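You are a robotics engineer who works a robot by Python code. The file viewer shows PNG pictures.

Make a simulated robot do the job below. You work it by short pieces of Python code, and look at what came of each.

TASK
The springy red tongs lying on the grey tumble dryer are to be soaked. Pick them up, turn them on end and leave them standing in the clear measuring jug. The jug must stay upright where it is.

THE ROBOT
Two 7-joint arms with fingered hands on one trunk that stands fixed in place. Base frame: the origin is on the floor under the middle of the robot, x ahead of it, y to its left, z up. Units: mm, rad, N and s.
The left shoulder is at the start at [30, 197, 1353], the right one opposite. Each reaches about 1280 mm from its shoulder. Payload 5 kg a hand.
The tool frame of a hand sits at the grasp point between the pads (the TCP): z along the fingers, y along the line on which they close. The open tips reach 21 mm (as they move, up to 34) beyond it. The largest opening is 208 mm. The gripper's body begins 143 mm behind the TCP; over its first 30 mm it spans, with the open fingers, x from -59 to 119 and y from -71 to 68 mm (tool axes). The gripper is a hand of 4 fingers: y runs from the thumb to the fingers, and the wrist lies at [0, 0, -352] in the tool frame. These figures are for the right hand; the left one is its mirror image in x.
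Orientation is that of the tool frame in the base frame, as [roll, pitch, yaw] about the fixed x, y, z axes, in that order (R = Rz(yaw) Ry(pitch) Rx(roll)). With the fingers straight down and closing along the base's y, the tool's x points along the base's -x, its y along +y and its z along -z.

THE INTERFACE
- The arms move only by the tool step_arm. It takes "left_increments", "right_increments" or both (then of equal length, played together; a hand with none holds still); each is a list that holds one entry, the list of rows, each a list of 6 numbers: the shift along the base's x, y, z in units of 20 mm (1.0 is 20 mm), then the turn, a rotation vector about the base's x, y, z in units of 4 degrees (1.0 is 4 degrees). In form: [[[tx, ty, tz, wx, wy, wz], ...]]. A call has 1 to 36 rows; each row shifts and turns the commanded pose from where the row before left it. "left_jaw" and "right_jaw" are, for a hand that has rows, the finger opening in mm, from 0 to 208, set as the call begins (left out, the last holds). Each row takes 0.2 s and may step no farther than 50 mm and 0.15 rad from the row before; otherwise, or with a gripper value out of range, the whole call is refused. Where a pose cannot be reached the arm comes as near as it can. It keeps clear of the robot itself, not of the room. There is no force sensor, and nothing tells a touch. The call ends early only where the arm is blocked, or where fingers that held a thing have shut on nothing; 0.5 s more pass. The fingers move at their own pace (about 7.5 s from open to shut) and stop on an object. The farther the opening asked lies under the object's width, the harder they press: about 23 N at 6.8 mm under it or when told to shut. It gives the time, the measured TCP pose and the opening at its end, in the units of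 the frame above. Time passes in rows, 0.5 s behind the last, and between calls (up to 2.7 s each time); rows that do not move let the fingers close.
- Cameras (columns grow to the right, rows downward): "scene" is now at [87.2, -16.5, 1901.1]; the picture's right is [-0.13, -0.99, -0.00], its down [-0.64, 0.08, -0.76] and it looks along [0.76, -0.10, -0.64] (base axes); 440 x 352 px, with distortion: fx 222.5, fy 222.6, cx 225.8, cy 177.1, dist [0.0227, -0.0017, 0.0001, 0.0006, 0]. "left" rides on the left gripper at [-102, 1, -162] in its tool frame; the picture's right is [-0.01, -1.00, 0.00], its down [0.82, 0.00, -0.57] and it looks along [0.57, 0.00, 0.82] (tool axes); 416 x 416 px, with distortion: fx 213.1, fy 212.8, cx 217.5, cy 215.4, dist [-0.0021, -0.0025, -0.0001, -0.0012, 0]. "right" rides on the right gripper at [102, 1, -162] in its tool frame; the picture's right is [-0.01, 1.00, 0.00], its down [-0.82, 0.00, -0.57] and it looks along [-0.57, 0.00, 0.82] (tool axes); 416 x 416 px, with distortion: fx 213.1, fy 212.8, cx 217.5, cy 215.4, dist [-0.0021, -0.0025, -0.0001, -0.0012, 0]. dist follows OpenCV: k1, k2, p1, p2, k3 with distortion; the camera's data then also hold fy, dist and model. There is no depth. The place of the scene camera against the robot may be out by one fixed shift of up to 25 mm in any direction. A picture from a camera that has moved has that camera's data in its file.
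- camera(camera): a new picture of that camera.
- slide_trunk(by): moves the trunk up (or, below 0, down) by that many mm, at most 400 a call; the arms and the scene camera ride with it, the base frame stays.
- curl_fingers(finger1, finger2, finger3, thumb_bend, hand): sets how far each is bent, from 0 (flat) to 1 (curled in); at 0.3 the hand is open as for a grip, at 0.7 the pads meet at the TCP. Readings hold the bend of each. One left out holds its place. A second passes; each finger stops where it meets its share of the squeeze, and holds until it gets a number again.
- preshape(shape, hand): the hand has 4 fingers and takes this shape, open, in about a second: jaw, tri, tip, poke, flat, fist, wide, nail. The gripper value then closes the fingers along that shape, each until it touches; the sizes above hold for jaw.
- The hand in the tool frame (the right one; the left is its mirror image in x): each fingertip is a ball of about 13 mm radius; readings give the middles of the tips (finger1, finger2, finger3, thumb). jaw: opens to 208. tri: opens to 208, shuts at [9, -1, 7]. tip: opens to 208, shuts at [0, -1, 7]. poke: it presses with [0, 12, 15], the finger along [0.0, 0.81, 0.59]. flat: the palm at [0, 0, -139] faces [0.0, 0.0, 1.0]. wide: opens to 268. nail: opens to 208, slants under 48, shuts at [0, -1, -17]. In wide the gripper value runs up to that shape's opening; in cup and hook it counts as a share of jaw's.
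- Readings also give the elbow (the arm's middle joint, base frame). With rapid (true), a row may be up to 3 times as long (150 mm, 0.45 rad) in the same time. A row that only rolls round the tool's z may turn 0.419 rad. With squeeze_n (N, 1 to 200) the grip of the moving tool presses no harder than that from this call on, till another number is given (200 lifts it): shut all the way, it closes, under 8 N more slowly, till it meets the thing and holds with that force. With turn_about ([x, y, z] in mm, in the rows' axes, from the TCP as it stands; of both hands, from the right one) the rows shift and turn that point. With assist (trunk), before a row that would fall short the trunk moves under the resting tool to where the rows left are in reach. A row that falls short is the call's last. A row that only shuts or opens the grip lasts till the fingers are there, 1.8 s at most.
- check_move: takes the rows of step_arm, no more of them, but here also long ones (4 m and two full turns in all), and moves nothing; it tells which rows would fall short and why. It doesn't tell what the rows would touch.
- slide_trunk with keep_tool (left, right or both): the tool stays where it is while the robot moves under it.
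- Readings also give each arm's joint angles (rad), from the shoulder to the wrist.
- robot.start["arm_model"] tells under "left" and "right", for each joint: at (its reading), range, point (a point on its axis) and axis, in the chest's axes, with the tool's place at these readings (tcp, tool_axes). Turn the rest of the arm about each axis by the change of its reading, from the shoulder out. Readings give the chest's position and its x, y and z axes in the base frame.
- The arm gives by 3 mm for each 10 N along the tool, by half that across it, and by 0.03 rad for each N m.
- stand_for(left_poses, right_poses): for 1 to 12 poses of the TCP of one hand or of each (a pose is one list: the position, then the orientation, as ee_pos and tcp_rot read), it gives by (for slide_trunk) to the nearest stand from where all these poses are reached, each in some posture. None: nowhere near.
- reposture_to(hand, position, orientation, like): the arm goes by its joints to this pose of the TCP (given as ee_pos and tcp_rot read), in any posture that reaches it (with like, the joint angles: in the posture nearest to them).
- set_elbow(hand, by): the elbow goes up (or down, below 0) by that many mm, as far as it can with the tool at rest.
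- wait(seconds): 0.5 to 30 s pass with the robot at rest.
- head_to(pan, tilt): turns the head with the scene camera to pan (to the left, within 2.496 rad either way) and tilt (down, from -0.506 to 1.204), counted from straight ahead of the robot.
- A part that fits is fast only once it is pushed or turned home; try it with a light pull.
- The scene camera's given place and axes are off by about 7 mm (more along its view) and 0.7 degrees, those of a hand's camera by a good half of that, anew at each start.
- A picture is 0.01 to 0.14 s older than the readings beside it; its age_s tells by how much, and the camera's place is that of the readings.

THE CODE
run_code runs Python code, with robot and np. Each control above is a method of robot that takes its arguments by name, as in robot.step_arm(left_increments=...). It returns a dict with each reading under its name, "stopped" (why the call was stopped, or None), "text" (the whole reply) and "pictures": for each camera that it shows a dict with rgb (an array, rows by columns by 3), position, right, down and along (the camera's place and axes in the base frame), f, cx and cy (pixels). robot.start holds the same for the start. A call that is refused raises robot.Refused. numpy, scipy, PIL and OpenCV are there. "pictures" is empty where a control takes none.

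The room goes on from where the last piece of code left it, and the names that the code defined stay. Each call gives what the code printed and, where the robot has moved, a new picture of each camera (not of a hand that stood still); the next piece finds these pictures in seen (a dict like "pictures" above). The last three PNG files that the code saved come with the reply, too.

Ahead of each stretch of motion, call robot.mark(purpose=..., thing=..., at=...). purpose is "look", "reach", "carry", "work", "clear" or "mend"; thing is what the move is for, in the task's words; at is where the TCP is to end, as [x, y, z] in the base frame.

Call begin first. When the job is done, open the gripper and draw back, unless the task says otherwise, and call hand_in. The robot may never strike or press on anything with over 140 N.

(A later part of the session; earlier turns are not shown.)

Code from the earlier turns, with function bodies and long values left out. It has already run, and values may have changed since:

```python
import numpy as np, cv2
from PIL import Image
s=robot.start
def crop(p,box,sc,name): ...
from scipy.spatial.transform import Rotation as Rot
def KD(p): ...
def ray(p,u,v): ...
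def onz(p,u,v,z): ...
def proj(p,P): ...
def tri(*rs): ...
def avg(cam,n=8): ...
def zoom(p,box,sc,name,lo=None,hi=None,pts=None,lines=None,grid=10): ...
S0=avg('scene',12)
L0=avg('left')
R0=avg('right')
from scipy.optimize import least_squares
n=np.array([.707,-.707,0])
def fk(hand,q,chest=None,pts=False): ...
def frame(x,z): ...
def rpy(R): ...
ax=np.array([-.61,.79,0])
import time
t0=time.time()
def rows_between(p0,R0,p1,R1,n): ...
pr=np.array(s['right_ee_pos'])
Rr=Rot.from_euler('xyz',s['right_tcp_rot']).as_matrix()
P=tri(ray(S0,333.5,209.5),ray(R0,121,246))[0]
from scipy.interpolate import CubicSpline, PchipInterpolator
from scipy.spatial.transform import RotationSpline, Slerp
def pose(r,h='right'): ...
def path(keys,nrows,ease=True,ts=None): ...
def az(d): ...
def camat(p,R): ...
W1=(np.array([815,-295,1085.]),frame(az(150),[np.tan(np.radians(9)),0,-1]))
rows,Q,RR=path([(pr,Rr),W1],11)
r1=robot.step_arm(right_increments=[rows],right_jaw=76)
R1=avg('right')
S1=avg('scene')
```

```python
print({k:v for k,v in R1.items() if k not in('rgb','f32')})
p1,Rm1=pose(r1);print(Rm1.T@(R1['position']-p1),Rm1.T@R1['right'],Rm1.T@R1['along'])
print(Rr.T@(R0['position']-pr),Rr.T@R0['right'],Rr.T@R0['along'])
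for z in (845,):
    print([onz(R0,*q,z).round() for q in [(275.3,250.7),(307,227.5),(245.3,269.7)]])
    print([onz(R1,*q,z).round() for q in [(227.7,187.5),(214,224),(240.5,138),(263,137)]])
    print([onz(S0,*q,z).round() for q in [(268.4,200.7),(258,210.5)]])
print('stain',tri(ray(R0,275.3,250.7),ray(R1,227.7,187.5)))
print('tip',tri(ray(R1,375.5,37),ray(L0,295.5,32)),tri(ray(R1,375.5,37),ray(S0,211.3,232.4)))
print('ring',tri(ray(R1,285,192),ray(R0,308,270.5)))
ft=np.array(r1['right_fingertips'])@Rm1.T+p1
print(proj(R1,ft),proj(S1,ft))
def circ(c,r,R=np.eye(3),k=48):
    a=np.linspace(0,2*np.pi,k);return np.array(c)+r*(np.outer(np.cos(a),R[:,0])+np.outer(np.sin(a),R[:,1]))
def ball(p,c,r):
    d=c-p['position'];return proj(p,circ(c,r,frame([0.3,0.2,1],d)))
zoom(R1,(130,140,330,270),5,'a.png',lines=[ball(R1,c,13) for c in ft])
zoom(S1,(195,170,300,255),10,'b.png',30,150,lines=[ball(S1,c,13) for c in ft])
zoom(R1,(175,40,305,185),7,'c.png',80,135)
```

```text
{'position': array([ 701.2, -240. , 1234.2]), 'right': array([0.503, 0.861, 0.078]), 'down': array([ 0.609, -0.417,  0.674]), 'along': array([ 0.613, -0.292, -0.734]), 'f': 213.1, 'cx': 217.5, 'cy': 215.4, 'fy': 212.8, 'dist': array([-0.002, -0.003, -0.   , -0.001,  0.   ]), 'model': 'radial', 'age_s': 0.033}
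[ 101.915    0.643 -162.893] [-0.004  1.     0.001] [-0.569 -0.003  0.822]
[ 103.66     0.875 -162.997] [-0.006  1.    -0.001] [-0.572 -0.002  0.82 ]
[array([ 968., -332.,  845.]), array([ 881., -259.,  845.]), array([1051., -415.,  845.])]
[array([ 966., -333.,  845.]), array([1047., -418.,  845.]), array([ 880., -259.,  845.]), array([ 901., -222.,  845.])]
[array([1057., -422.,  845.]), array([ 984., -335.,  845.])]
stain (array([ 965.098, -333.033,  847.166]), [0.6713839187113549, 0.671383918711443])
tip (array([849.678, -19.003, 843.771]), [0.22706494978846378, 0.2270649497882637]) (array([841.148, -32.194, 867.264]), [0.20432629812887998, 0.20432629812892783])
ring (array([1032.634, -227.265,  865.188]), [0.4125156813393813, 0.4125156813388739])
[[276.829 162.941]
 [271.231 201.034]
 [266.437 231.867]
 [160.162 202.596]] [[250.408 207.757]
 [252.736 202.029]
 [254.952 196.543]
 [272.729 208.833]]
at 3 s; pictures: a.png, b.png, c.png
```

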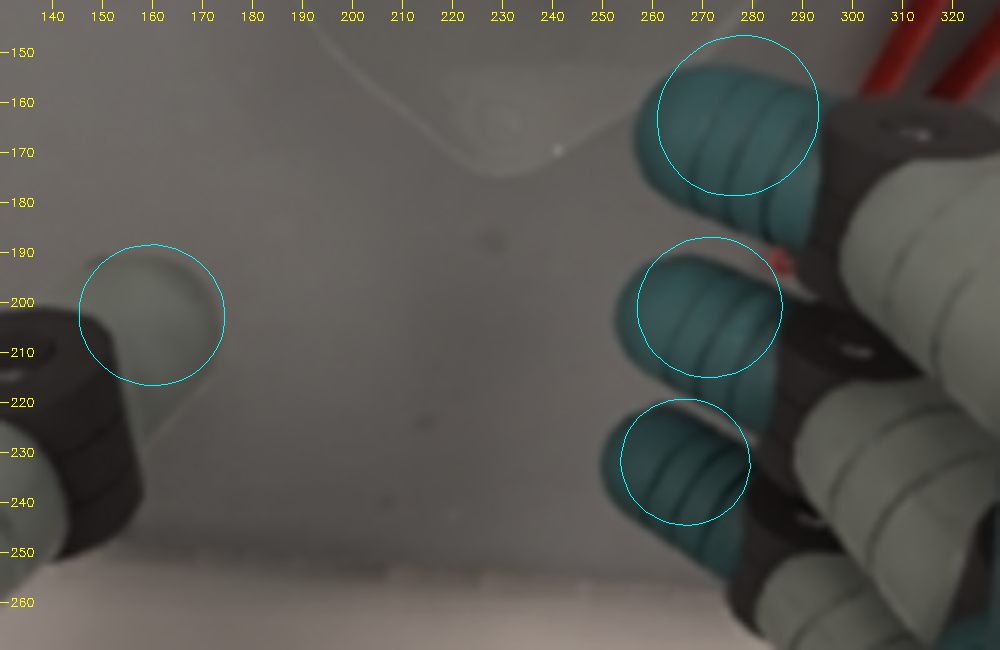

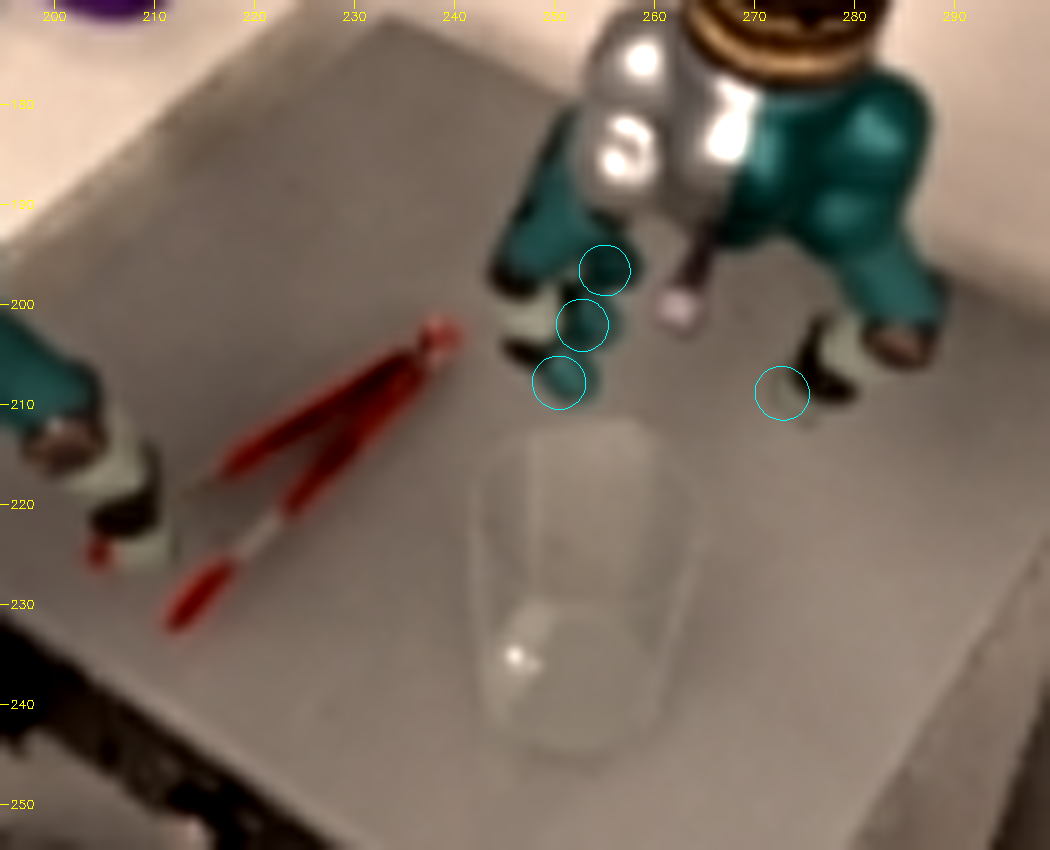

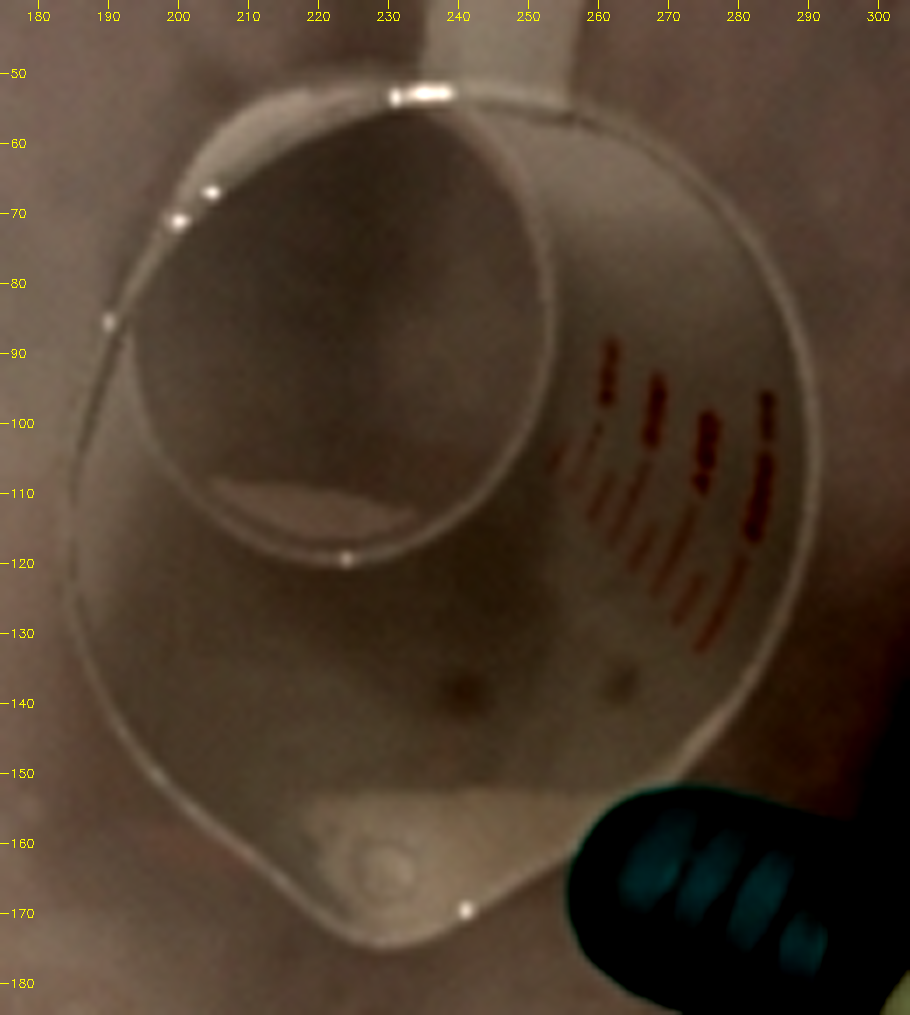

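```python
def px(x,y,box,sc): return (box[0]+(x+.5)/sc-.5, box[1]+(y+.5)/sc-.5)
b=(175,40)
bot=[px(x,y,b,7) for x,y in [(133,370),(165,470),(250,540),(346,559),(470,510),(535,410),(548,310),(520,190),(470,120)]]
rim=[px(x,y,b,7) for x,y in [(430,95),(560,115),(690,185),(780,305),(813,450),(790,600),(720,720),(158,775),(90,660),(72,540),(118,335),(182,222),(290,135)]]
def fitc(P):
    P=np.array(P)[:,:2];r=least_squares(lambda a:np.linalg.norm(P-a[:2],axis=1)-a[2],[*P.mean(0),50]);return r.x,np.abs(r.fun).max()
print('bottom',fitc([onz(R1,*q,849) for q in bot]))
for z in (980,990,1000,1010): print(z,fitc([onz(R1,*q,z) for q in rim]),onz(R1,229.5,174,z),onz(R1,251,6,z-10))
for z in (855,862):
    print([onz(R1,*q,z).round() for q in [(375.5,37),(407,58),(350,81),(377,95),(334,110),(353.5,120),(305,157),(321,157),(285,192)]])
```

```text
bottom (array([ 790.38 , -246.554,   48.229]), np.float64(0.9022709342794855))
980 (array([ 795.776, -245.326,   60.956]), np.float64(0.9438889712433465)) [ 855.419 -287.942  980.   ] [ 718.382 -191.057  970.   ]
990 (array([ 792.056, -245.117,   58.558]), np.float64(0.90675722594397)) [ 849.352 -286.056  990.   ] [ 717.732 -192.91   980.   ]
1000 (array([ 788.335, -244.907,   56.16 ]), np.float64(0.8696254804050056)) [ 843.285 -284.17  1000.   ] [ 717.081 -194.762  990.   ]
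1010 (array([ 784.615, -244.698,   53.762]), np.float64(0.8324937353789181)) [ 837.218 -282.284 1010.   ] [ 716.431 -196.615 1000.   ]
[array([846., -25., 855.]), array([899.,  18., 855.]), array([885., -66., 855.]), array([932., -27., 855.]), array([918., -97., 855.]), array([955., -68., 855.]), array([ 980., -165.,  855.]), array([ 998., -136.,  855.]), array([1042., -227.,  855.])]
[array([843., -29., 862.]), array([896.,  13., 862.]), array([882., -69., 862.]), array([928., -31., 862.]), array([914., -99., 862.]), array([950., -71., 862.]), array([ 975., -166.,  862.]), array([ 992., -138.,  862.]), array([1036., -227.,  862.])]
at 3 s; pictures: none, as the robot has not moved
```

```python
def tool_on_x(p,pp,RR_,u,v,x):
    o,d=ray(p,u,v);o=RR_.T@(o-pp);d=RR_.T@d;return o+d*(x-o[0])/d[0]
for nm,u,v,x in [('thPIP',62,254,18),('thDIP',131,212,13),('fPIP',375,202,54),('fDIP',312,166,50),('fMCP',410,345,55)]:
    print(nm,tool_on_x(R1,p1,Rm1,u,v,x))
def seg(a,b,r0,r1,k=6): return [np.r_[np.array(a)+(np.array(b)-np.array(a))*t,r0+(r1-r0)*t] for t in np.linspace(0,1,k)]
def handmodel(w):
    S=[];yt=w/2+13
    for x,sg in [(37,1),(0,1),(-37,1),(0,-1)]:
        tip=[x,sg*yt,8];dip=[x,sg*(yt+25),-6];pip=[x,sg*(yt*.7+76),-48];mcp=[x,sg*52,-139]
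        S+=seg(tip,dip,13,16,3)+seg(dip,pip,16,22)+seg(pip,mcp,22,24,8)
    S+=[np.r_[x,y,z,35] for x in(-28,28) for y in(-40,0,40) for z in(-175,-205)]
    S+=seg([0,0,-240],[0,0,-352],45,45)+seg([60,0,-175],[102,0,-162],15,20,3)
    return np.array(S)
JC=np.array([790.5,-245.5]);ZT=846;ZR=994
jug=np.vstack([circ([*JC,z],49+10*(z-ZT)/(ZR-ZT)) for z in np.linspace(ZT,ZR,12)]+[np.r_[JC,z]+r*az(-36) for r,z in[(71,ZR),(65,ZR-10)]]+[np.r_[JC,z]+r*az(144)+o*az(54) for o in(-11,11) for r,z in[(70,988),(82,988),(95,982),(100,960),(100,930),(98,900),(98,875)]])
def clear(p,R,w,pts=jug):
    S=handmodel(w);C=S[:,:3]@R.T+p
    D=np.linalg.norm(C[:,None]-pts[None],axis=2)-S[:,3:4];i=np.unravel_index(D.argmin(),D.shape);return round(D.min(),1),S[i[0],:3].round()
ax=az(127);lat=az(37);ring=np.array([1038,-227,858.])
def Rgrasp(al,be,a=127): return frame(az(a),np.array([0,0,-1])+np.tan(np.radians(al))*az(a-90)-np.tan(np.radians(be))*az(a))
for al,be in[(5,4),(6,4),(6,5),(7,5),(8,5),(9,6)]:
    Rg=Rgrasp(al,be);pg=ring+70*ax;pg[2]=ZT+16;pg=pg-Rg@np.array([0,-1,7])
    W2=(pg+np.array([-12,-3,85]),Rg)
    rows,Q,RR=path([(p1,Rm1),(np.array([940,-205,1045.]),Rgrasp(al,be,133)),W2,(pg,Rg)],16)
    print(al,be,pg,robot.check_move(right_increments=[rows])['text'].split('\n')[0][:200])
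for q,R in zip(Q,RR): print(q.round(),clear(q,R,76),(q-352*R[:,2]).round())
```

```text
thPIP [ 18.    -85.309 -78.649]
thDIP [ 13.    -64.859 -29.655]
fPIP [ 54.     68.715 -83.864]
fDIP [ 50.     61.033 -32.473]
fMCP [  55.      40.131 -142.312]
5 4 [ 995.89  -170.474  869.044] right hand would fall short: row 14, 15 (row 14: the arm is stretched; short by 19.0 mm and 0.0 rad; the last pose is in reach with the trunk moved by -100.0 mm; with assist the robot looks for a plac
6 4 [ 995.792 -170.548  869.049] right hand would fall short: row 15 (row 15: the arm is stretched; short by 8.0 mm and 0.0 rad; the last pose is in reach with the trunk moved by -50.0 mm; with assist the robot looks for a place from
6 5 [ 995.72  -170.451  869.04 ] every row is in reach
7 5 [ 995.622 -170.526  869.044] every row is in reach
8 5 [ 995.525 -170.601  869.045] every row is in reach
9 6 [ 995.357 -170.579  869.033] every row is in reach
[ 813. -292. 1087.] (np.float64(74.4), array([  0., -51.,   8.])) [ 758. -292. 1435.]
[ 820. -288. 1087.] (np.float64(72.4), array([  0., -51.,   8.])) [ 764. -288. 1435.]
[ 834. -279. 1086.] (np.float64(68.7), array([  0., -51.,   8.])) [ 777. -281. 1434.]
[ 853. -266. 1084.] (np.float64(64.0), array([  0., -51.,   8.])) [ 794. -271. 1431.]
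[ 876. -249. 1078.] (np.float64(56.5), array([  0., -51.,   8.])) [ 816. -258. 1425.]
[ 898. -234. 1070.] (np.float64(51.6), array([  0., -51.,   8.])) [ 836. -245. 1416.]
[ 917. -221. 1060.] (np.float64(47.4), array([  0., -64.,   1.])) [ 854. -233. 1406.]
[ 934. -209. 1050.] (np.float64(42.4), array([  0., -76.,  -6.])) [ 869. -221. 1395.]
[ 948. -199. 1036.] (np.float64(39.0), array([  0., -83., -14.])) [ 883. -208. 1382.]
[ 962. -189. 1015.] (np.float64(29.6), array([  0., -97., -31.])) [ 896. -196. 1361.]
[ 973. -180.  989.] (np.float64(15.2), array([   0., -112.,  -48.])) [ 907. -185. 1335.]
[ 981. -174.  962.] (np.float64(13.2), array([   0., -112.,  -48.])) [ 916. -178. 1308.]
[ 987. -173.  937.] (np.float64(20.7), array([   0., -112.,  -48.])) [ 921. -176. 1283.]
[ 992. -171.  910.] (np.float64(27.3), array([   0., -112.,  -48.])) [ 926. -175. 1256.]
[ 994. -171.  890.] (np.float64(31.2), array([   0., -112.,  -48.])) [ 929. -175. 1236.]
[ 995. -171.  876.] (np.float64(33.0), array([   0., -112.,  -48.])) [ 930. -175. 1222.]
[ 995. -171.  869.] (np.float64(33.7), array([   0., -112.,  -48.])) [ 930. -175. 1215.]
at 3 s; pictures: scene
```

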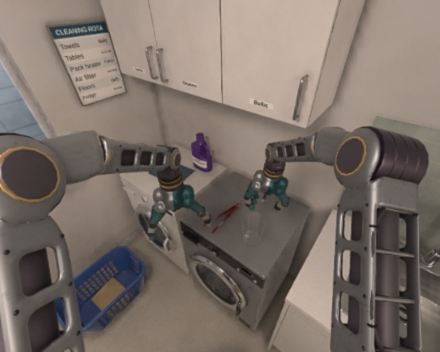

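```python
def handmodel(w):
    S=[];yt=w/2+13
    for x,sg in [(37,1),(0,1),(-37,1),(0,-1)]:
        tip=[x,sg*yt,8];dip=[x,sg*(yt*.85+23),-28];pip=[x,sg*(yt*.5+63),-77];mcp=[x,sg*48,-139]
        S+=seg(tip,dip,13,16,4)+seg(dip,pip,16,22)+seg(pip,mcp,22,24,8)
    S+=[np.r_[x,y,z,35] for x in(-28,28) for y in(-40,0,40) for z in(-175,-205)]
    S+=seg([0,0,-240],[0,0,-352],45,45)+seg([60,0,-175],[102,0,-162],15,20,3)
    return np.array(S)
Rg=Rgrasp(6.5,5);pg=ring+70*ax;pg[2]=ZT+16;pg=pg-Rg@np.array([0,-1,7])
W2=(pg+np.array([-2,0,65]),Rg)
rows,Q,RR=path([W1,(np.array([955,-192,1040.]),Rgrasp(6.5,5,132)),W2],12)
print([clear(q,R,70)[0] for q,R in zip(Q,RR)],max(n@(q-352*R[:,2]) for q,R in zip(Q,RR)))
c=robot.check_move(right_increments=[rows])['text'];print(c)
if c.startswith('every'):
    robot.mark(purpose='reach',thing='red tongs',at=list(map(float,pg.round())))
    r2=robot.step_arm(right_increments=[rows],right_jaw=70);print(r2['text']);print(W2[0],rpy(Rg))
    R2=avg('right');S2=avg('scene')
    zoom(R2,(110,0,330,290),4,'a.png',20,160)
```

```text
[np.float64(72.6), np.float64(70.0), np.float64(66.3), np.float64(61.9), np.float64(56.4), np.float64(54.8), np.float64(59.2), np.float64(66.1), np.float64(67.3), np.float64(59.0), np.float64(48.9), np.float64(45.1), np.float64(44.8)] 787.3549845230845
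every row is in reach
right fingertips at the last pose, as now bent (base frame): [[1011.0, -109.0, 931.0], [1033.0, -139.0, 934.0], [1054.0, -169.0, 937.0], [950.0, -200.0, 925.0]]
time: 6.9
left_ee_pos: [700.3, 107.1, 1137.8]
left_tcp_rot: [3.141, -0.002, -3.141]
left_gripper_width: 207.9
left_shape: jaw
left_bend: [0.3, 0.3, 0.3, 0.3]
left_fingertips: [[-37.1, 116.7, 8.9], [-0.7, 117.3, 8.2], [37.4, 116.6, 8.3], [0.3, -119.8, 6.0]]
left_joint angles: [-0.246, 0.628, -0.068, 1.665, -0.379, 0.949, 1.998]
left_elbow: [338.2, 253.8, 1719.8]
right_ee_pos: [992.0, -168.4, 936.4]
right_tcp_rot: [3.03, 0.087, 2.206]
right_gripper_width: 69.2
right_shape: jaw
right_bend: [0.57, 0.57, 0.57, 0.57]
right_fingertips: [[36.9, 46.6, 7.5], [0.3, 46.9, 7.8], [-37.7, 46.7, 8.0], [-0.6, -51.0, 6.1]]
right_joint angles: [-0.044, 1.381, -0.143, 0.559, -0.243, 1.073, -0.536]
right_elbow: [506.7, -200.2, 1406.3]
right joints allow a turn about the tool's z of: [3.665, -2.618]
trunk travel left (down, up): [-205.0, 285.0]
chest position: [6.1, 0.8, 1350.0]
chest axes: [[1.0, 0.0, -0.0052], [0.0, 1.0, 0.0], [0.0052, 0.0, 1.0]]
head pan, tilt: [-0.129, 0.696]
[ 993.671 -170.489  934.042] [3.028 0.086 2.207]
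at 7 s; pictures: scene, right, a.png
```

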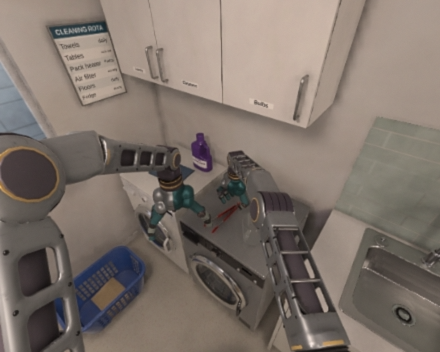

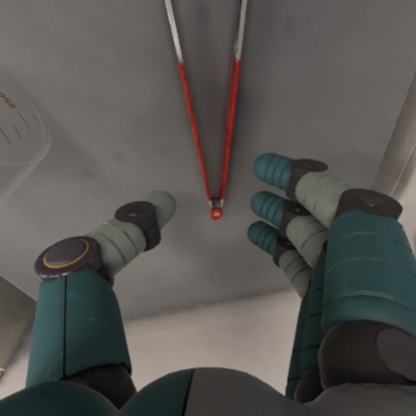

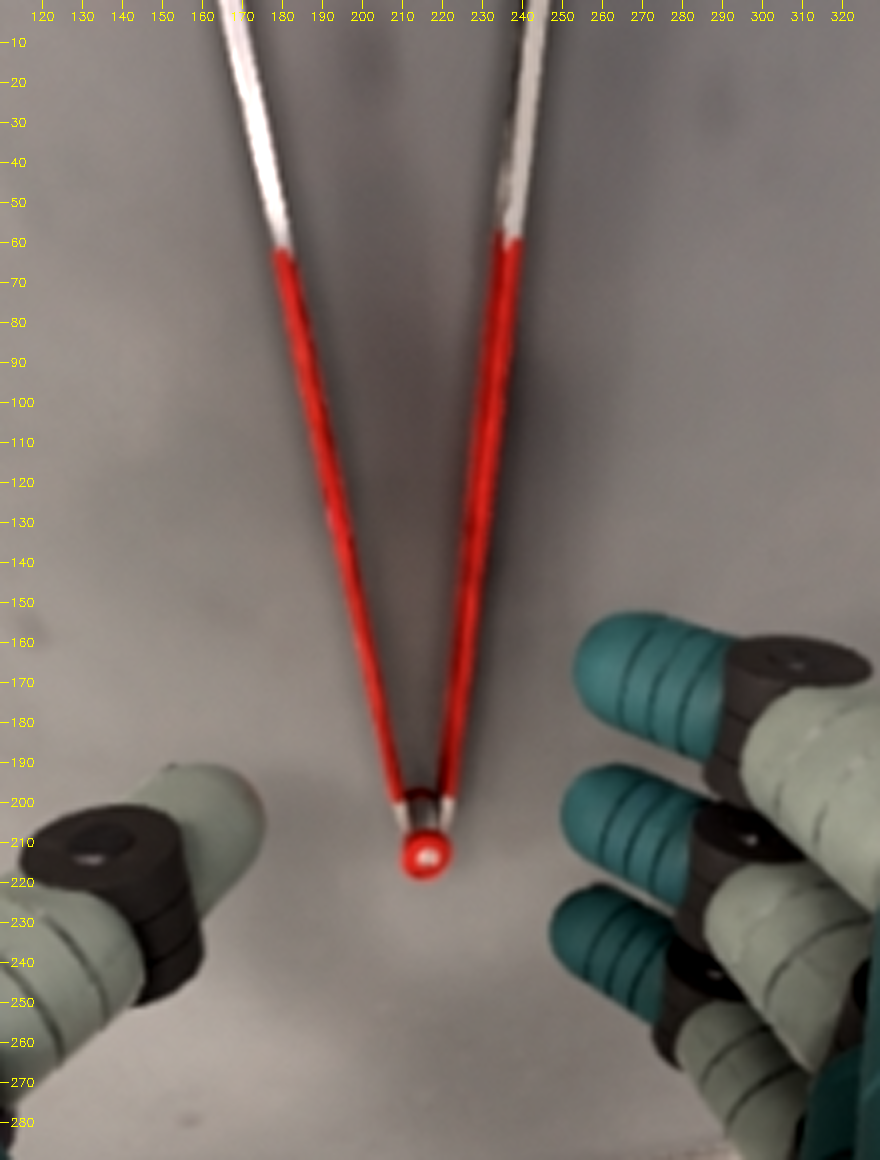

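```python
p2,Rm2=pose(r2)
st=np.array([[966,-333,846],[1048,-417,846],[880,-259,846],[901,-222,846]])
print(proj(R2,st))
def ortho(p,z,x0=820,x1=1120,y0=-440,y1=40,sc=2):
    X,Y=np.meshgrid(np.arange(x1,x0,-1/sc),np.arange(y1,y0,-1/sc),indexing='ij')
    uv=proj(p,np.c_[X.ravel(),Y.ravel(),np.full(X.size,z)]).reshape(*X.shape,2).astype(np.float32)
    return cv2.remap(p['f32'],uv[...,0],uv[...,1],cv2.INTER_CUBIC)
a=np.vstack([ortho(R1,846),ortho(R2,846)])
Image.fromarray(((a-60)*255/70).clip(0,255).astype(np.uint8)).save('a.png')
zoom(R2,(0,0,416,330),3,'b.png',60,135,pts=proj(R2,st),grid=20)
zoom(R0,(295,255,330,285),24,'c.png',30,160,grid=5)
```

```text
[[133.692 236.422]
 [157.888 279.526]
 [ 88.328 171.732]
 [118.245 156.365]]
at 7 s; pictures: a.png, b.png, c.png
```

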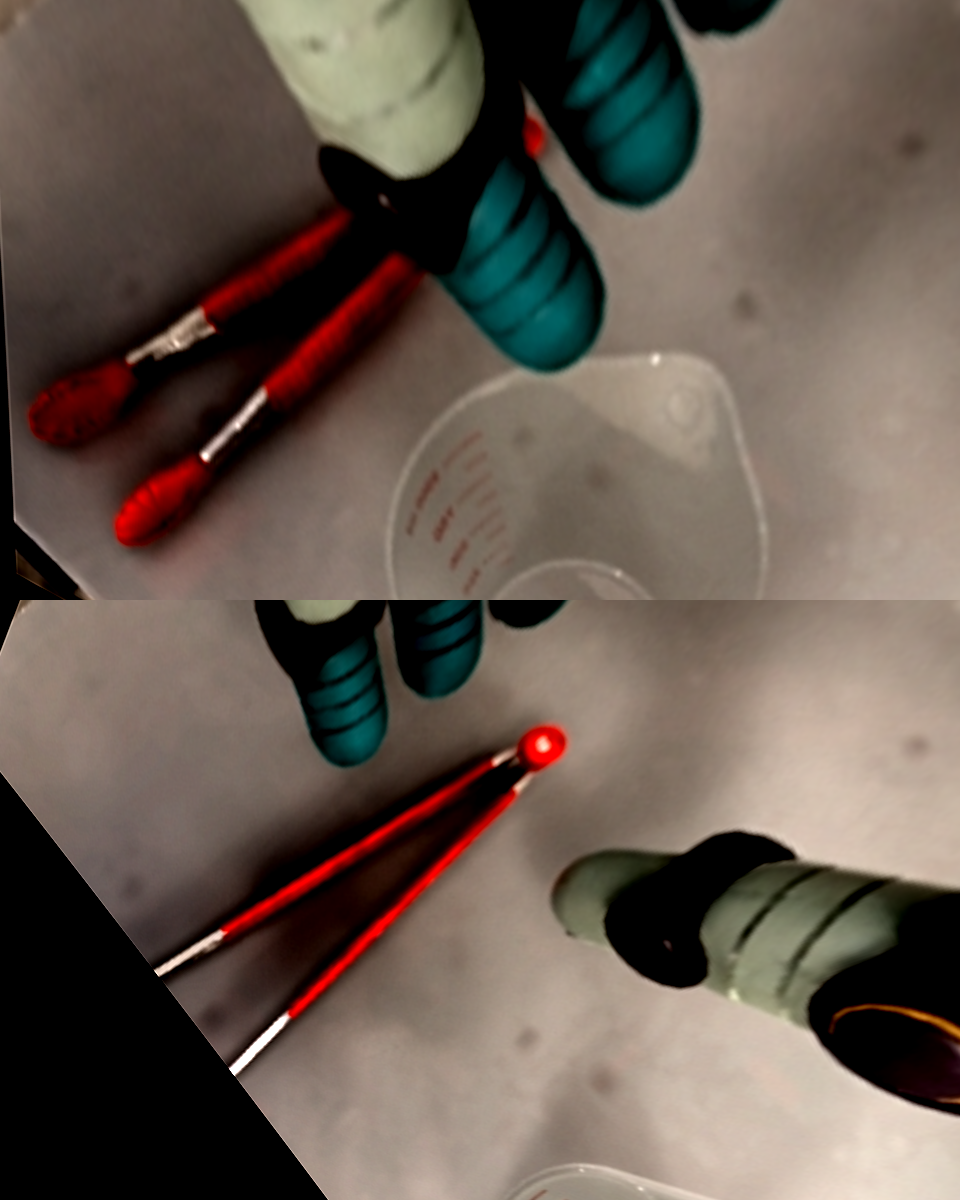

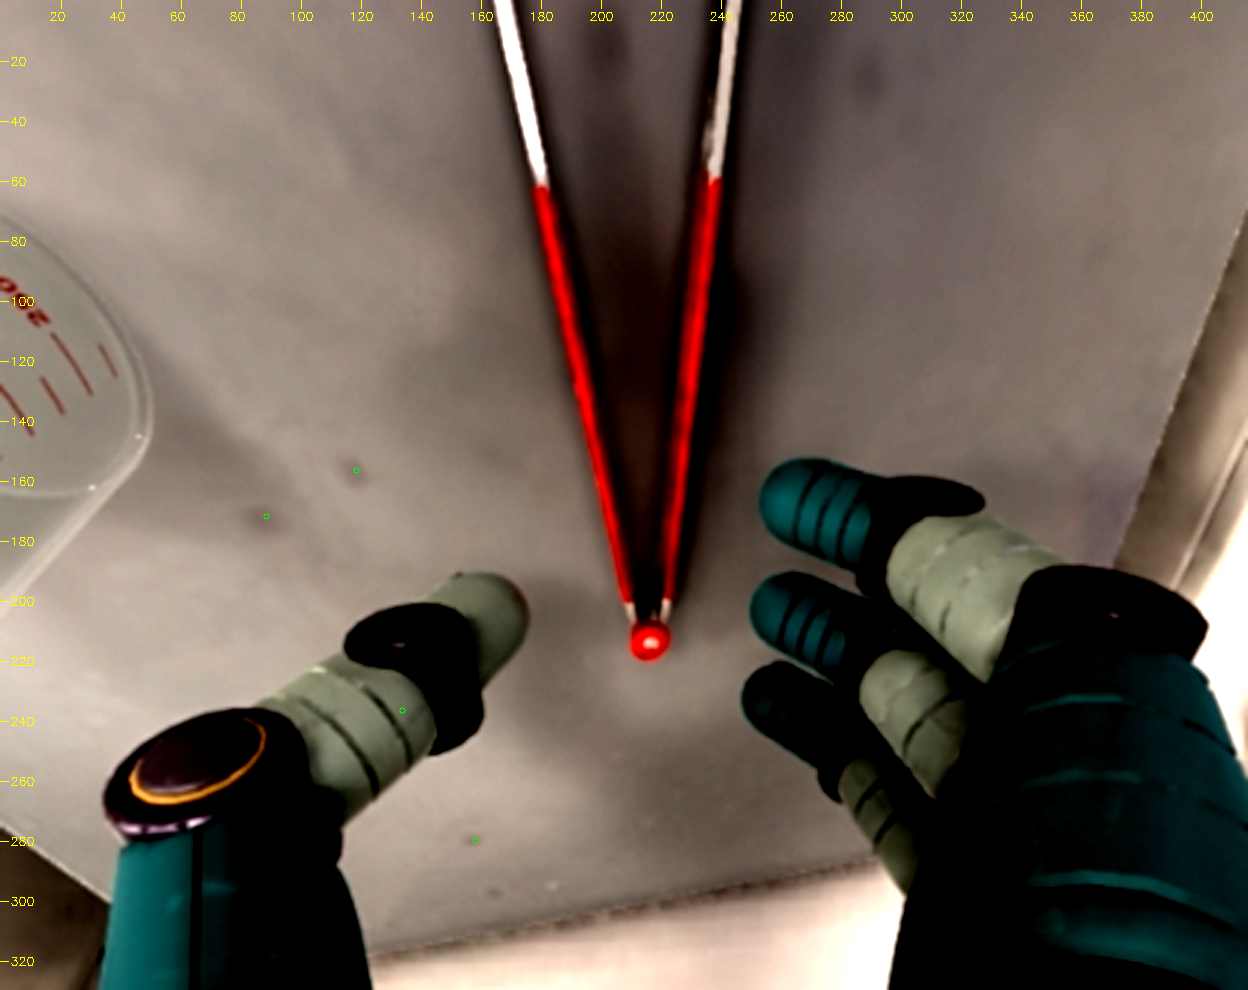

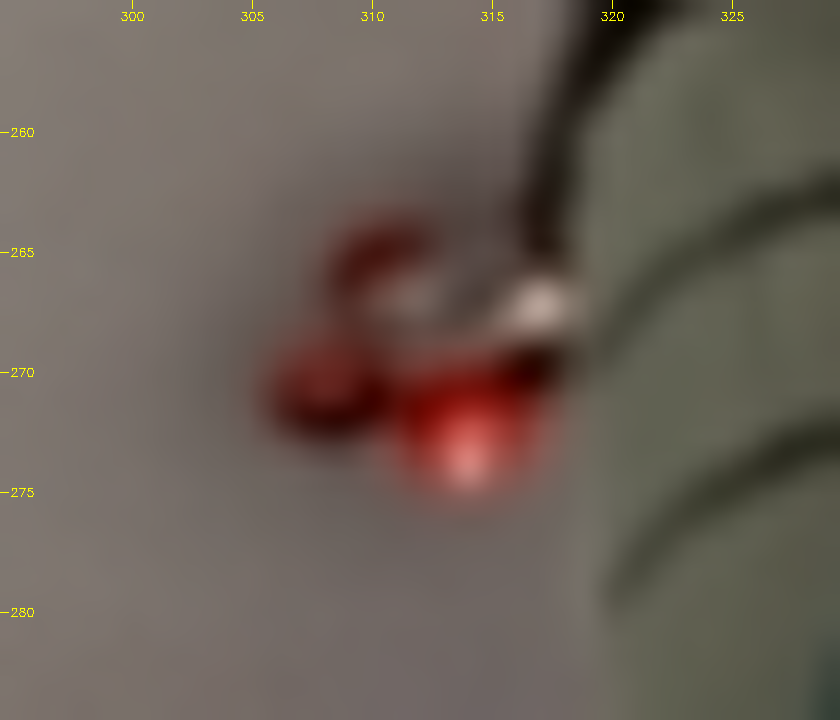

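```python
def blob(p,u,v,r=4):
    g=cv2.GaussianBlur(p['f32'].mean(2),(0,0),r/3)-cv2.GaussianBlur(p['f32'].mean(2),(0,0),r)
    u0,v0=int(round(u)),int(round(v));w=-g[v0-r:v0+r+1,u0-r:u0+r+1];w=(w-w.max()*.5).clip(0)
    V,U=np.mgrid[v0-r:v0+r+1,u0-r:u0+r+1];return float((U*w).sum()/w.sum()),float((V*w).sum()/w.sum())
views=[(R0,Rr),(R1,Rm1),(R2,Rm2)]
obs={'a':[(0,blob(R0,275.3,250.7)),(1,blob(R1,227.7,187.5))],
 'b':[(0,blob(R0,245.3,269.7)),(1,blob(R1,214,224)),(2,blob(R2,157,279.5))],
 'c':[(1,blob(R1,240.5,138)),(2,blob(R2,87,172,6))],
 'd':[(1,blob(R1,263,137)),(2,blob(R2,117,157,6))]}
e=onz(R2,289,24,846);ue=proj(R1,e)[0];obs['e']=[(1,blob(R1,*ue)),(2,blob(R2,289,24,8))]
print(obs)
for k,o in obs.items(): print(k,tri(*[ray(views[i][0],*uv) for i,uv in o]))
def corr(p,R,x):
    c=dict(p);dR=R@Rot.from_rotvec(x[3:6]).as_matrix()@R.T
    c['position']=p['position']+R@x[:3]
    for k in('right','down','along'):c[k]=dR@p[k]
    return c
ftobs=[(267.7,166.6),(262.5,203.5),(258.5,232.5),(161.5,204.0)]
ft2=np.array([[37,46.7,8],[0,46.7,8],[-37,46.7,8],[0,-50,6]])@Rm2.T+p2
def res(x):
    r=[x[:3]/2.5,x[3:6]/.005]
    for j,(k,o) in enumerate(obs.items()):
        P=np.r_[x[7+2*j:9+2*j],x[6]]
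        for i,uv in o:r.append((proj(corr(*views[i],x),P)[0]-uv)/.6)
    d=proj(corr(R2,Rm2,x),ft2)-ftobs
    r.append(d[:,1]/1.);r.append([(d[:3,0].mean()+d[3,0])/2/1.])
    return np.concatenate(r)
x0=np.r_[np.zeros(6),846,np.concatenate([onz(views[o[0][0]][0],*o[0][1],846)[:2] for o in obs.values()])]
sol=least_squares(res,x0);X=sol.x;print(X[:7],np.sqrt(np.diag(np.linalg.inv(sol.jac.T@sol.jac)))[:7],sol.fun)
C0,C1,C2=[corr(*v,X) for v in views]
print('cap',tri(ray(C0,314,272.5),ray(C2,216,213)))
print('ring',tri(ray(C0,308,270.5),ray(C1,285,192)))
print('sleeve ends',tri(ray(C1,331,109.5),ray(C2,180,62)),tri(ray(C1,353.5,120),ray(C2,236.5,58.5)))
for z in (862,870):
    A=[onz(C2,*q,z) for q in[(180,62),(237,59),(209.5,200),(221,199)]];print(np.array(A));d=(A[0]+A[1]-A[2]-A[3]);print(np.degrees(np.arctan2(d[1],d[0])))
zoom(R1,(290,30,416,170),7,'a.png',20,140)
```

```text
{'a': [(0, (275.4658678521858, 250.93568995939927)), (1, (228.3141402143995, 187.90731879564314))], 'b': [(0, (245.14541471792805, 269.5486835684015)), (1, (214.5672809251268, 224.03864352214333)), (2, (156.9913699049273, 279.68024720102835))], 'c': [(1, (240.7756583296668, 138.8684343272713)), (2, (86.98695456902131, 173.05437217607192))], 'd': [(1, (263.459357957245, 137.40683936884025)), (2, (117.69172721706845, 157.08139850124778))], 'e': [(1, (372.0, 111.0)), (2, (289.54013751722925, 26.363661201792276))]}
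a (array([ 966.697, -332.334,  846.885]), [0.38767127674780244, 0.38767127674765534])
b (array([1045.869, -415.672,  847.837]), [0.6874340968568892, 0.6375803441727428, 0.16879055330940532])
c (array([ 879.573, -259.094,  849.277]), [0.1391399519852149, 0.1391399519852148])
d (array([ 900.609, -221.509,  848.412]), [0.3996272291376553, 0.39962722913770066])
e (array([984.572, -16.357, 814.256]), [1.6288716485864612, 1.628871648586514])
[  3.722   1.529   1.018  -0.017  -0.007   0.008 848.058] [1.192 1.069 1.822 0.003 0.003 0.003 1.785] [ 1.489  0.612  0.407 -3.381 -1.347  1.59  -0.104 -0.688  0.264  0.35   0.1   -1.335 -0.685 -0.302  0.9    0.298 -0.774 -0.875  0.582  0.055 -1.022
 -0.506  0.584 -0.226  2.734  6.52  -2.118 -1.793 -1.933 -0.957  0.58   1.836  1.06 ]
cap (array([1030.832, -207.357,  880.213]), [1.8815732247423838, 1.881573224742403])
ring (array([1034.317, -221.886,  871.205]), [0.2360880842475866, 0.23608808424738184])
sleeve ends (array([914.931, -97.593, 864.459]), [0.6286388108169085, 0.6286388108169128]) (array([951.095, -68.076, 871.585]), [0.5139453249433369, 0.5139453249435431])
[[ 915.411  -98.246  862.   ]
 [ 953.957  -67.818  862.   ]
 [1019.287 -203.474  862.   ]
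 [1031.326 -194.391  862.   ]]
128.02176985839645
[[ 915.137  -97.716  870.   ]
 [ 952.307  -68.374  870.   ]
 [1015.304 -199.186  870.   ]
 [1026.913 -190.428  870.   ]]
128.02176985839645
at 7 s; pictures: a.png
```

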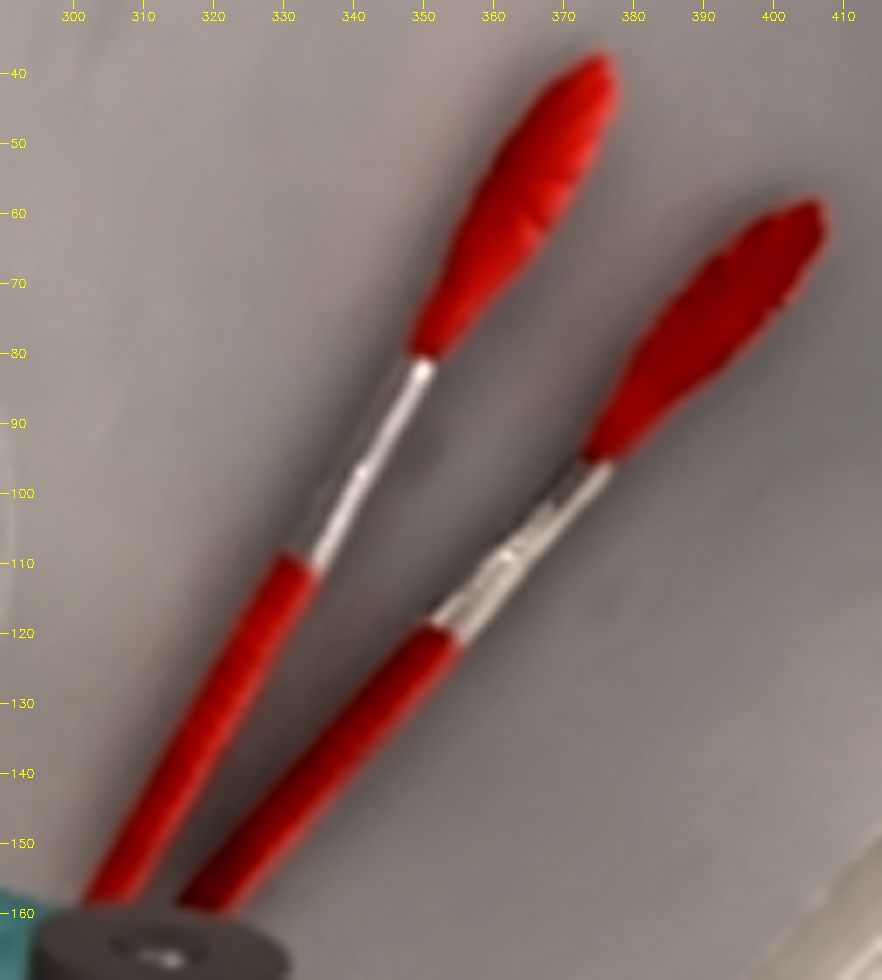

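```python
obs['e'][0]=(1,(375.7,115.2))
sol=least_squares(res,x0);X=sol.x;print(X[:7],np.sqrt(np.diag(np.linalg.inv(sol.jac.T@sol.jac)))[:7],sol.fun)
C0,C1,C2=[corr(*v,X) for v in views]
print('cap',tri(ray(C0,314,272.5),ray(C2,216,213)))
print('ring',tri(ray(C0,308,270.5),ray(C1,285,192)))
print('sleeve ends',tri(ray(C1,332.2,110),ray(C2,180,62)),tri(ray(C1,353.3,120),ray(C2,236.5,58.5)))
print('top/bot',tri(ray(C1,355.5,121.5),ray(C2,238,59)),tri(ray(C1,351,118.5),ray(C2,235,57)))
A=[onz(C2,*q,868) for q in[(180,62),(237,59),(209.5,199),(221,198)]];print(np.array(A));d=(A[0]+A[1]-A[2]-A[3]);print(np.degrees(np.arctan2(d[1],d[0])))
print('tips',onz(C1,375.8,36.7,866),onz(C1,407,58.5,866))
print('bottom',fitc([onz(C1,*q,X[6]+3) for q in bot]))
for z in (990,995,1000): print(z,fitc([onz(C1,*q,z) for q in rim]))
for w in (70,40,20):
    print(w,(np.array([[37,w/2+12,8],[0,w/2+12,8],[-37,w/2+12,8],[0,-w/2-15,6]])@Rm2.T)[:,2])
```

```text
[  3.751   3.269   0.108  -0.004  -0.005   0.003 848.577] [1.196 1.071 1.827 0.003 0.003 0.003 1.782] [ 1.5    1.307  0.043 -0.841 -1.083  0.623  0.221 -0.233 -0.055  0.261  0.094 -0.508 -0.229  0.286  0.219 -0.13  -0.353  0.057  0.161 -0.219 -0.131
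  0.51  -0.056 -0.322  0.341  1.717 -0.435 -0.563 -1.505 -0.634  0.847  1.015  1.054]
cap (array([1030.852, -208.522,  876.974]), [0.3281513564376851, 0.3281513564376115])
ring (array([1033.097, -223.097,  867.922]), [0.242414465823036, 0.24241446582317452])
sleeve ends (array([913.805, -98.197, 863.41 ]), [0.684872911656956, 0.6848729116568492]) (array([951.455, -67.917, 864.235]), [0.46799239086883776, 0.46799239086883027])
top/bot (array([951.365, -67.977, 871.529]), [0.3556222828891013, 0.3556222828891217]) (array([951.348, -67.611, 856.478]), [0.18725507941061423, 0.1872550794106261])
[[ 914.127  -98.397  868.   ]
 [ 951.596  -68.528  868.   ]
 [1015.05  -199.47   868.   ]
 [1026.621 -190.489  868.   ]]
128.26935084299112
tips [843.206 -25.916 866.   ] [896.713  15.662 866.   ]
bottom (array([ 790.957, -241.529,   47.951]), np.float64(0.8808428358815661))
990 (array([ 792.307, -240.316,   58.675]), np.float64(0.9568793212377784))
995 (array([ 790.407, -240.212,   57.472]), np.float64(0.9372578577032158))
1000 (array([ 788.507, -240.109,   56.269]), np.float64(0.9176363941049317))
70 [ -5.921  -2.706   0.509 -11.487]
40 [-7.585 -4.37  -1.155 -9.823]
20 [-8.694 -5.479 -2.265 -8.714]
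at 7 s; pictures: none, as the robot has not moved
```

```python
ZT=848.5;JC=np.array([790.7,-243.]);ZR=995
Rg=Rgrasp(6.5,5,128.7);print(np.degrees(np.arctan2(Rg[1,0],Rg[0,0])))
pg=np.array([998.3,-166.7,0])-Rg@np.array([0,-1.5,7]);pg[2]=873
rows,Q,RR=path([(p2,Rm2),(pg,Rg)],7)
c=robot.check_move(right_increments=[rows])['text'];print(c)
if c.startswith('every'):
    robot.mark(purpose='reach',thing='red tongs',at=list(map(float,pg.round())))
    r3=robot.step_arm(right_increments=[rows],right_jaw=54)
    def show(r): print('\n'.join(l for l in r['text'].split('\n') if not l.startswith('left')),r['stopped'])
    show(r3);print(pg,rpy(Rg))
    R3=avg('right')
    zoom(R3,(110,0,330,290),4,'a.png',20,160)
```

```text
128.13620861573312
every row is in reach
right fingertips at the last pose, as now bent (base frame): [[1013.0, -108.0, 867.0], [1036.0, -137.0, 870.0], [1058.0, -166.0, 873.0], [959.0, -198.0, 861.0]]
time: 8.7
right_ee_pos: [999.8, -166.3, 878.7]
right_tcp_rot: [3.034, 0.087, 2.236]
right_gripper_width: 52.4
right_shape: jaw
right_bend: [0.59, 0.59, 0.59, 0.6]
right_fingertips: [[36.6, 40.2, 9.8], [0.4, 40.4, 8.9], [-36.9, 40.7, 8.7], [-0.7, -40.4, 5.0]]
right_joint angles: [-0.003, 1.578, -0.131, 0.269, -0.239, 1.161, -0.6]
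right_elbow: [508.9, -186.1, 1309.8]
right joints allow a turn about the tool's z of: [3.665, -2.443]
trunk travel left (down, up): [-205.0, 285.0]
chest position: [6.3, -0.1, 1350.8]
chest axes: [[1.0, 0.0, -0.0044], [0.0, 1.0, -0.0002], [0.0044, 0.0002, 1.0]]
head pan, tilt: [-0.129, 0.696] None
[ 998.468 -165.789  873.   ] [3.028 0.086 2.236]
at 9 s; pictures: scene, right, a.png
```

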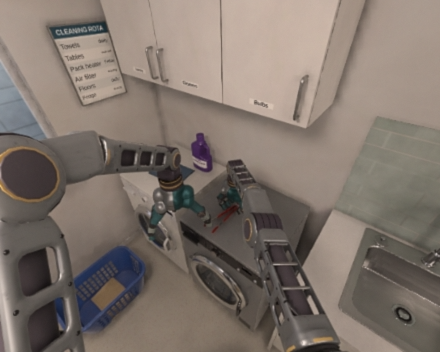

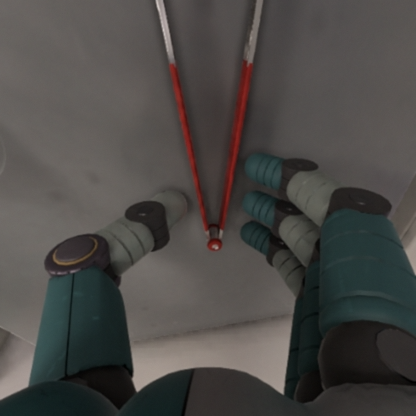

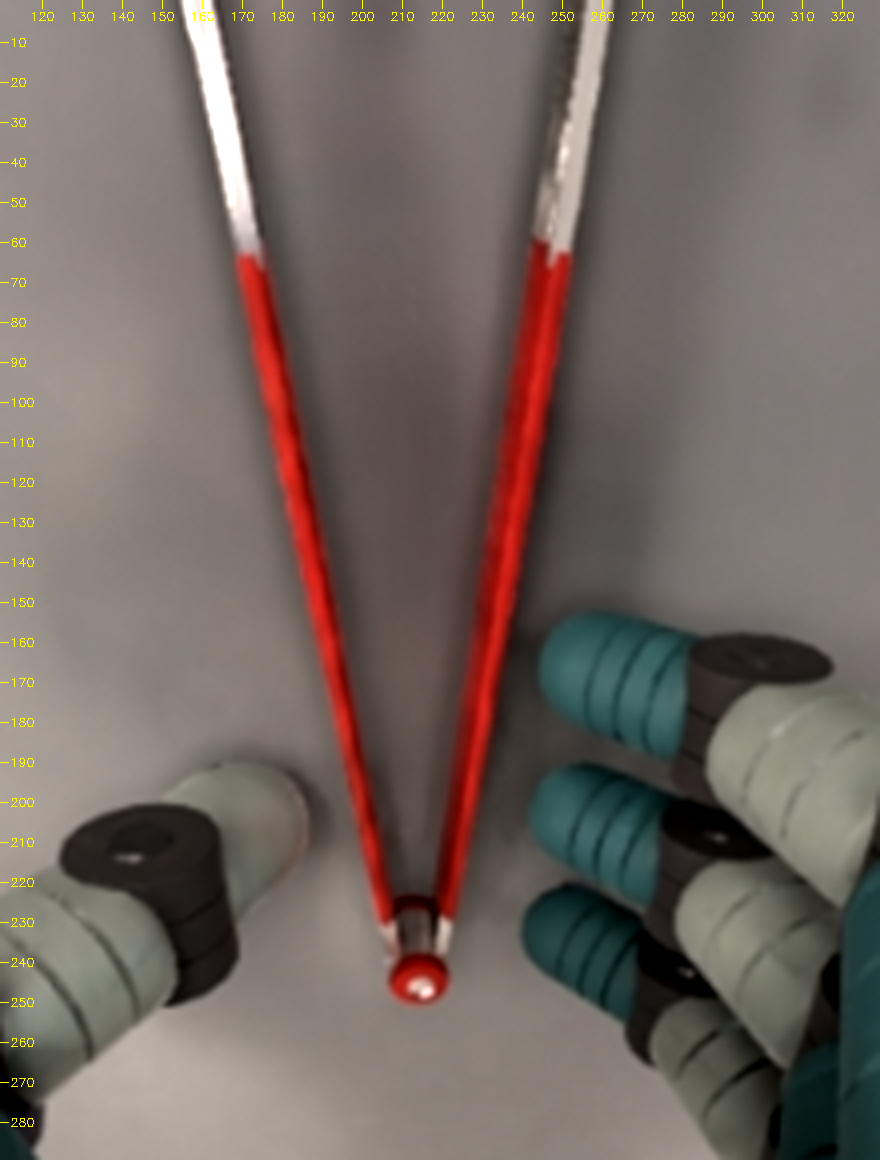

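```python
p3,Rm3=pose(r3)
for r,Rp in((s,R0),(r1,R1),(r2,R2),(r3,R3)):
    p,R=pose(r);f=fk('right',r['right_joint angles'],r['chest position'],True)
    print(p,f[0]-p,R.T@(Rp['position']-p),np.linalg.norm(f[2][5]-f[2][1]))
C3=corr(R3,Rm3,X)
P={k:np.r_[X[7+2*j:9+2*j],X[6]] for j,k in enumerate(obs)}
uv=proj(C3,list(P.values()));print(uv)
print([blob(R3,*q,7) for q in uv[1:]])
print(proj(C3,[1030.85,-208.5,877]),proj(C3,[951.365,-67.977,871.529]))
ft3=np.array(r3['right_fingertips'])@Rm3.T+p3;print(ft3)
zoom(R3,(0,0,416,330),3,'b.png',40,125,pts=uv,grid=20)
print(robot.check_move(right_increments=[[[0,0,-.125,0,0,0]]*2])['text'])
```

```text
[ 627.2 -502.7 1137.6] [-6.629 -0.135  4.081] [ 103.66     0.875 -162.997] 679.097259930565
[ 813.3 -292.4 1087.2] [-3.498  0.108  6.741] [ 101.915    0.643 -162.893] 733.4566257405793
[ 992.  -168.4  936.4] [-4.526  1.978  4.103] [ 101.229   -1.054 -161.323] 908.1787656583175
[ 999.8 -166.3  878.7] [-4.149  1.479  3.839] [ 102.41    -0.072 -162.355] 923.3224482221196
[[115.556 265.331]
 [144.076 307.639]
 [ 54.768 195.882]
 [ 92.436 178.057]
 [314.86   22.191]]
[(144.93747364545564, 307.4984380718135), (56.320759341803054, 196.1427098000683), (93.61415180926853, 178.10302026696908), (317.0911890964221, 23.27352497254759)]
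[[212.816 245.256]] [[247.358  62.361]]
[[1009.86  -112.665  870.114]
 [1032.15  -140.913  874.172]
 [1055.291 -169.963  877.643]
 [ 969.55  -191.945  869.487]]
every row is in reach
right fingertips at the last pose, as now bent (base frame): [[1008.0, -112.0, 860.0], [1031.0, -141.0, 863.0], [1053.0, -170.0, 867.0], [967.0, -192.0, 858.0]]
at 9 s; pictures: scene, b.png
```

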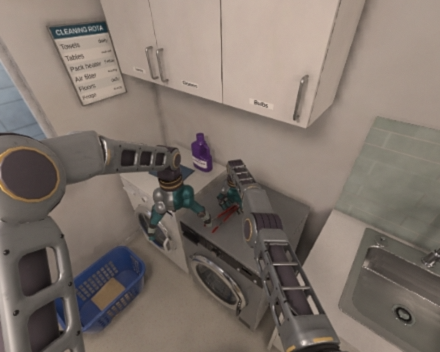

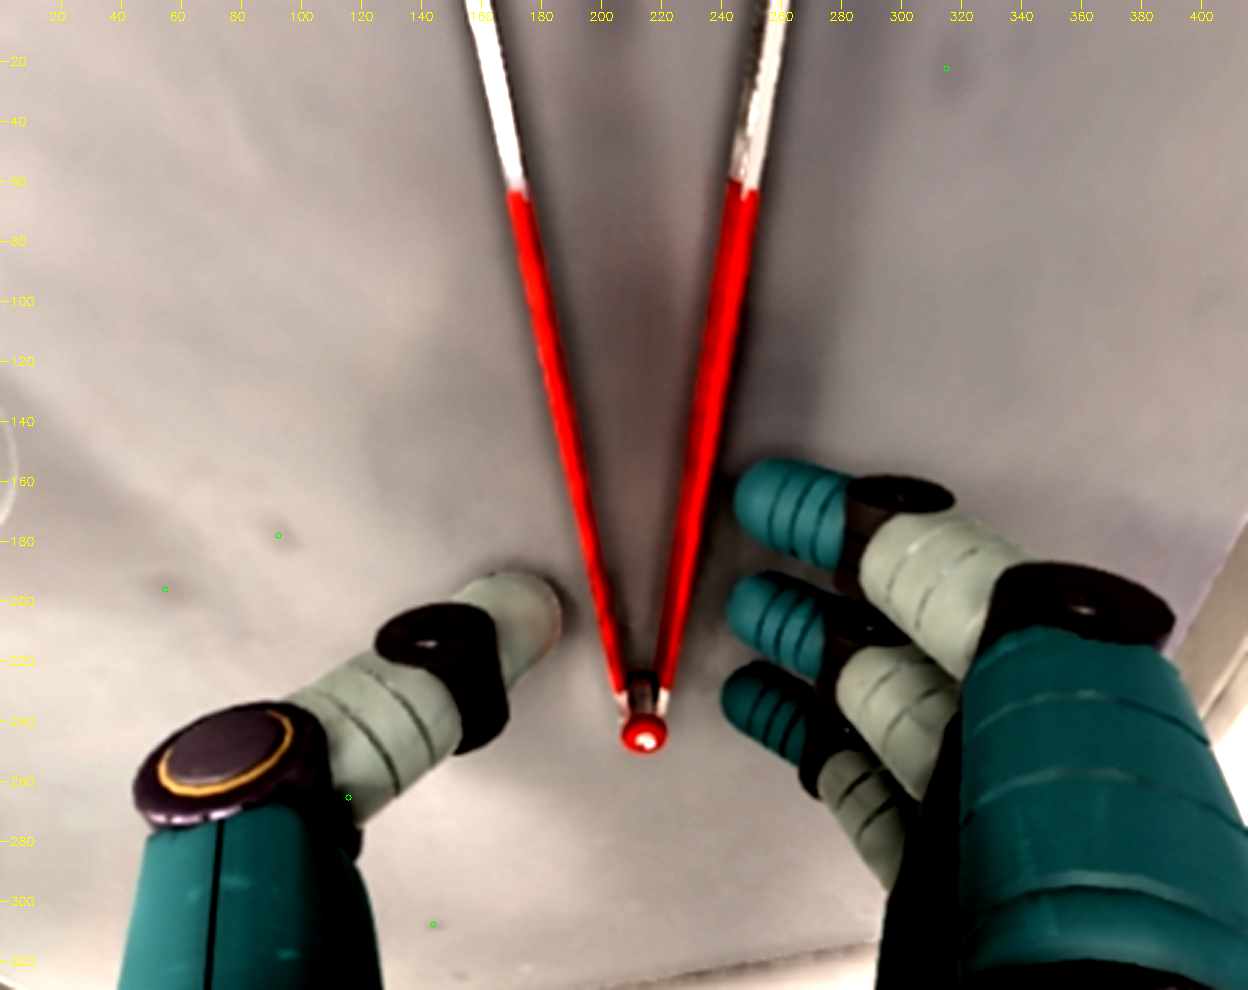

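```python
Rg2=Rgrasp(7.4,5.3,128.8)
rows,Q,RR=path([(pg,Rg),(pg+[-1,0.5,-.5],Rg2)],2)
r4=robot.step_arm(right_increments=[rows],right_jaw=46);show(r4)
p4,Rm4=pose(r4);print(np.array(r4['right_fingertips'])@Rm4.T+p4,rpy(Rg2))
```

```text
time: 9.6
right_ee_pos: [998.4, -165.3, 875.4]
right_tcp_rot: [3.02, 0.089, 2.233]
right_gripper_width: 43.0
right_shape: jaw
right_bend: [0.62, 0.63, 0.63, 0.63]
right_fingertips: [[37.0, 33.6, 7.3], [0.7, 33.0, 7.2], [-37.0, 32.4, 7.7], [-0.3, -29.2, 2.1]]
right_joint angles: [-0.009, 1.513, -0.131, 0.41, -0.237, 1.072, -0.585]
right_elbow: [510.3, -192.9, 1338.9]
right joints allow a turn about the tool's z of: [3.665, -2.443]
trunk travel left (down, up): [-205.0, 285.0]
chest position: [6.7, -0.2, 1350.7]
chest axes: [[1.0, 0.0002, -0.0047], [-0.0002, 1.0, -0.0001], [0.0047, 0.0001, 1.0]]
head pan, tilt: [-0.129, 0.696] None
[[1002.915 -115.407  868.953]
 [1024.665 -144.293  872.206]
 [1047.362 -174.276  874.99 ]
 [ 976.234 -183.595  869.823]] [3.012 0.091 2.236]
at 10 s; pictures: scene, right
```

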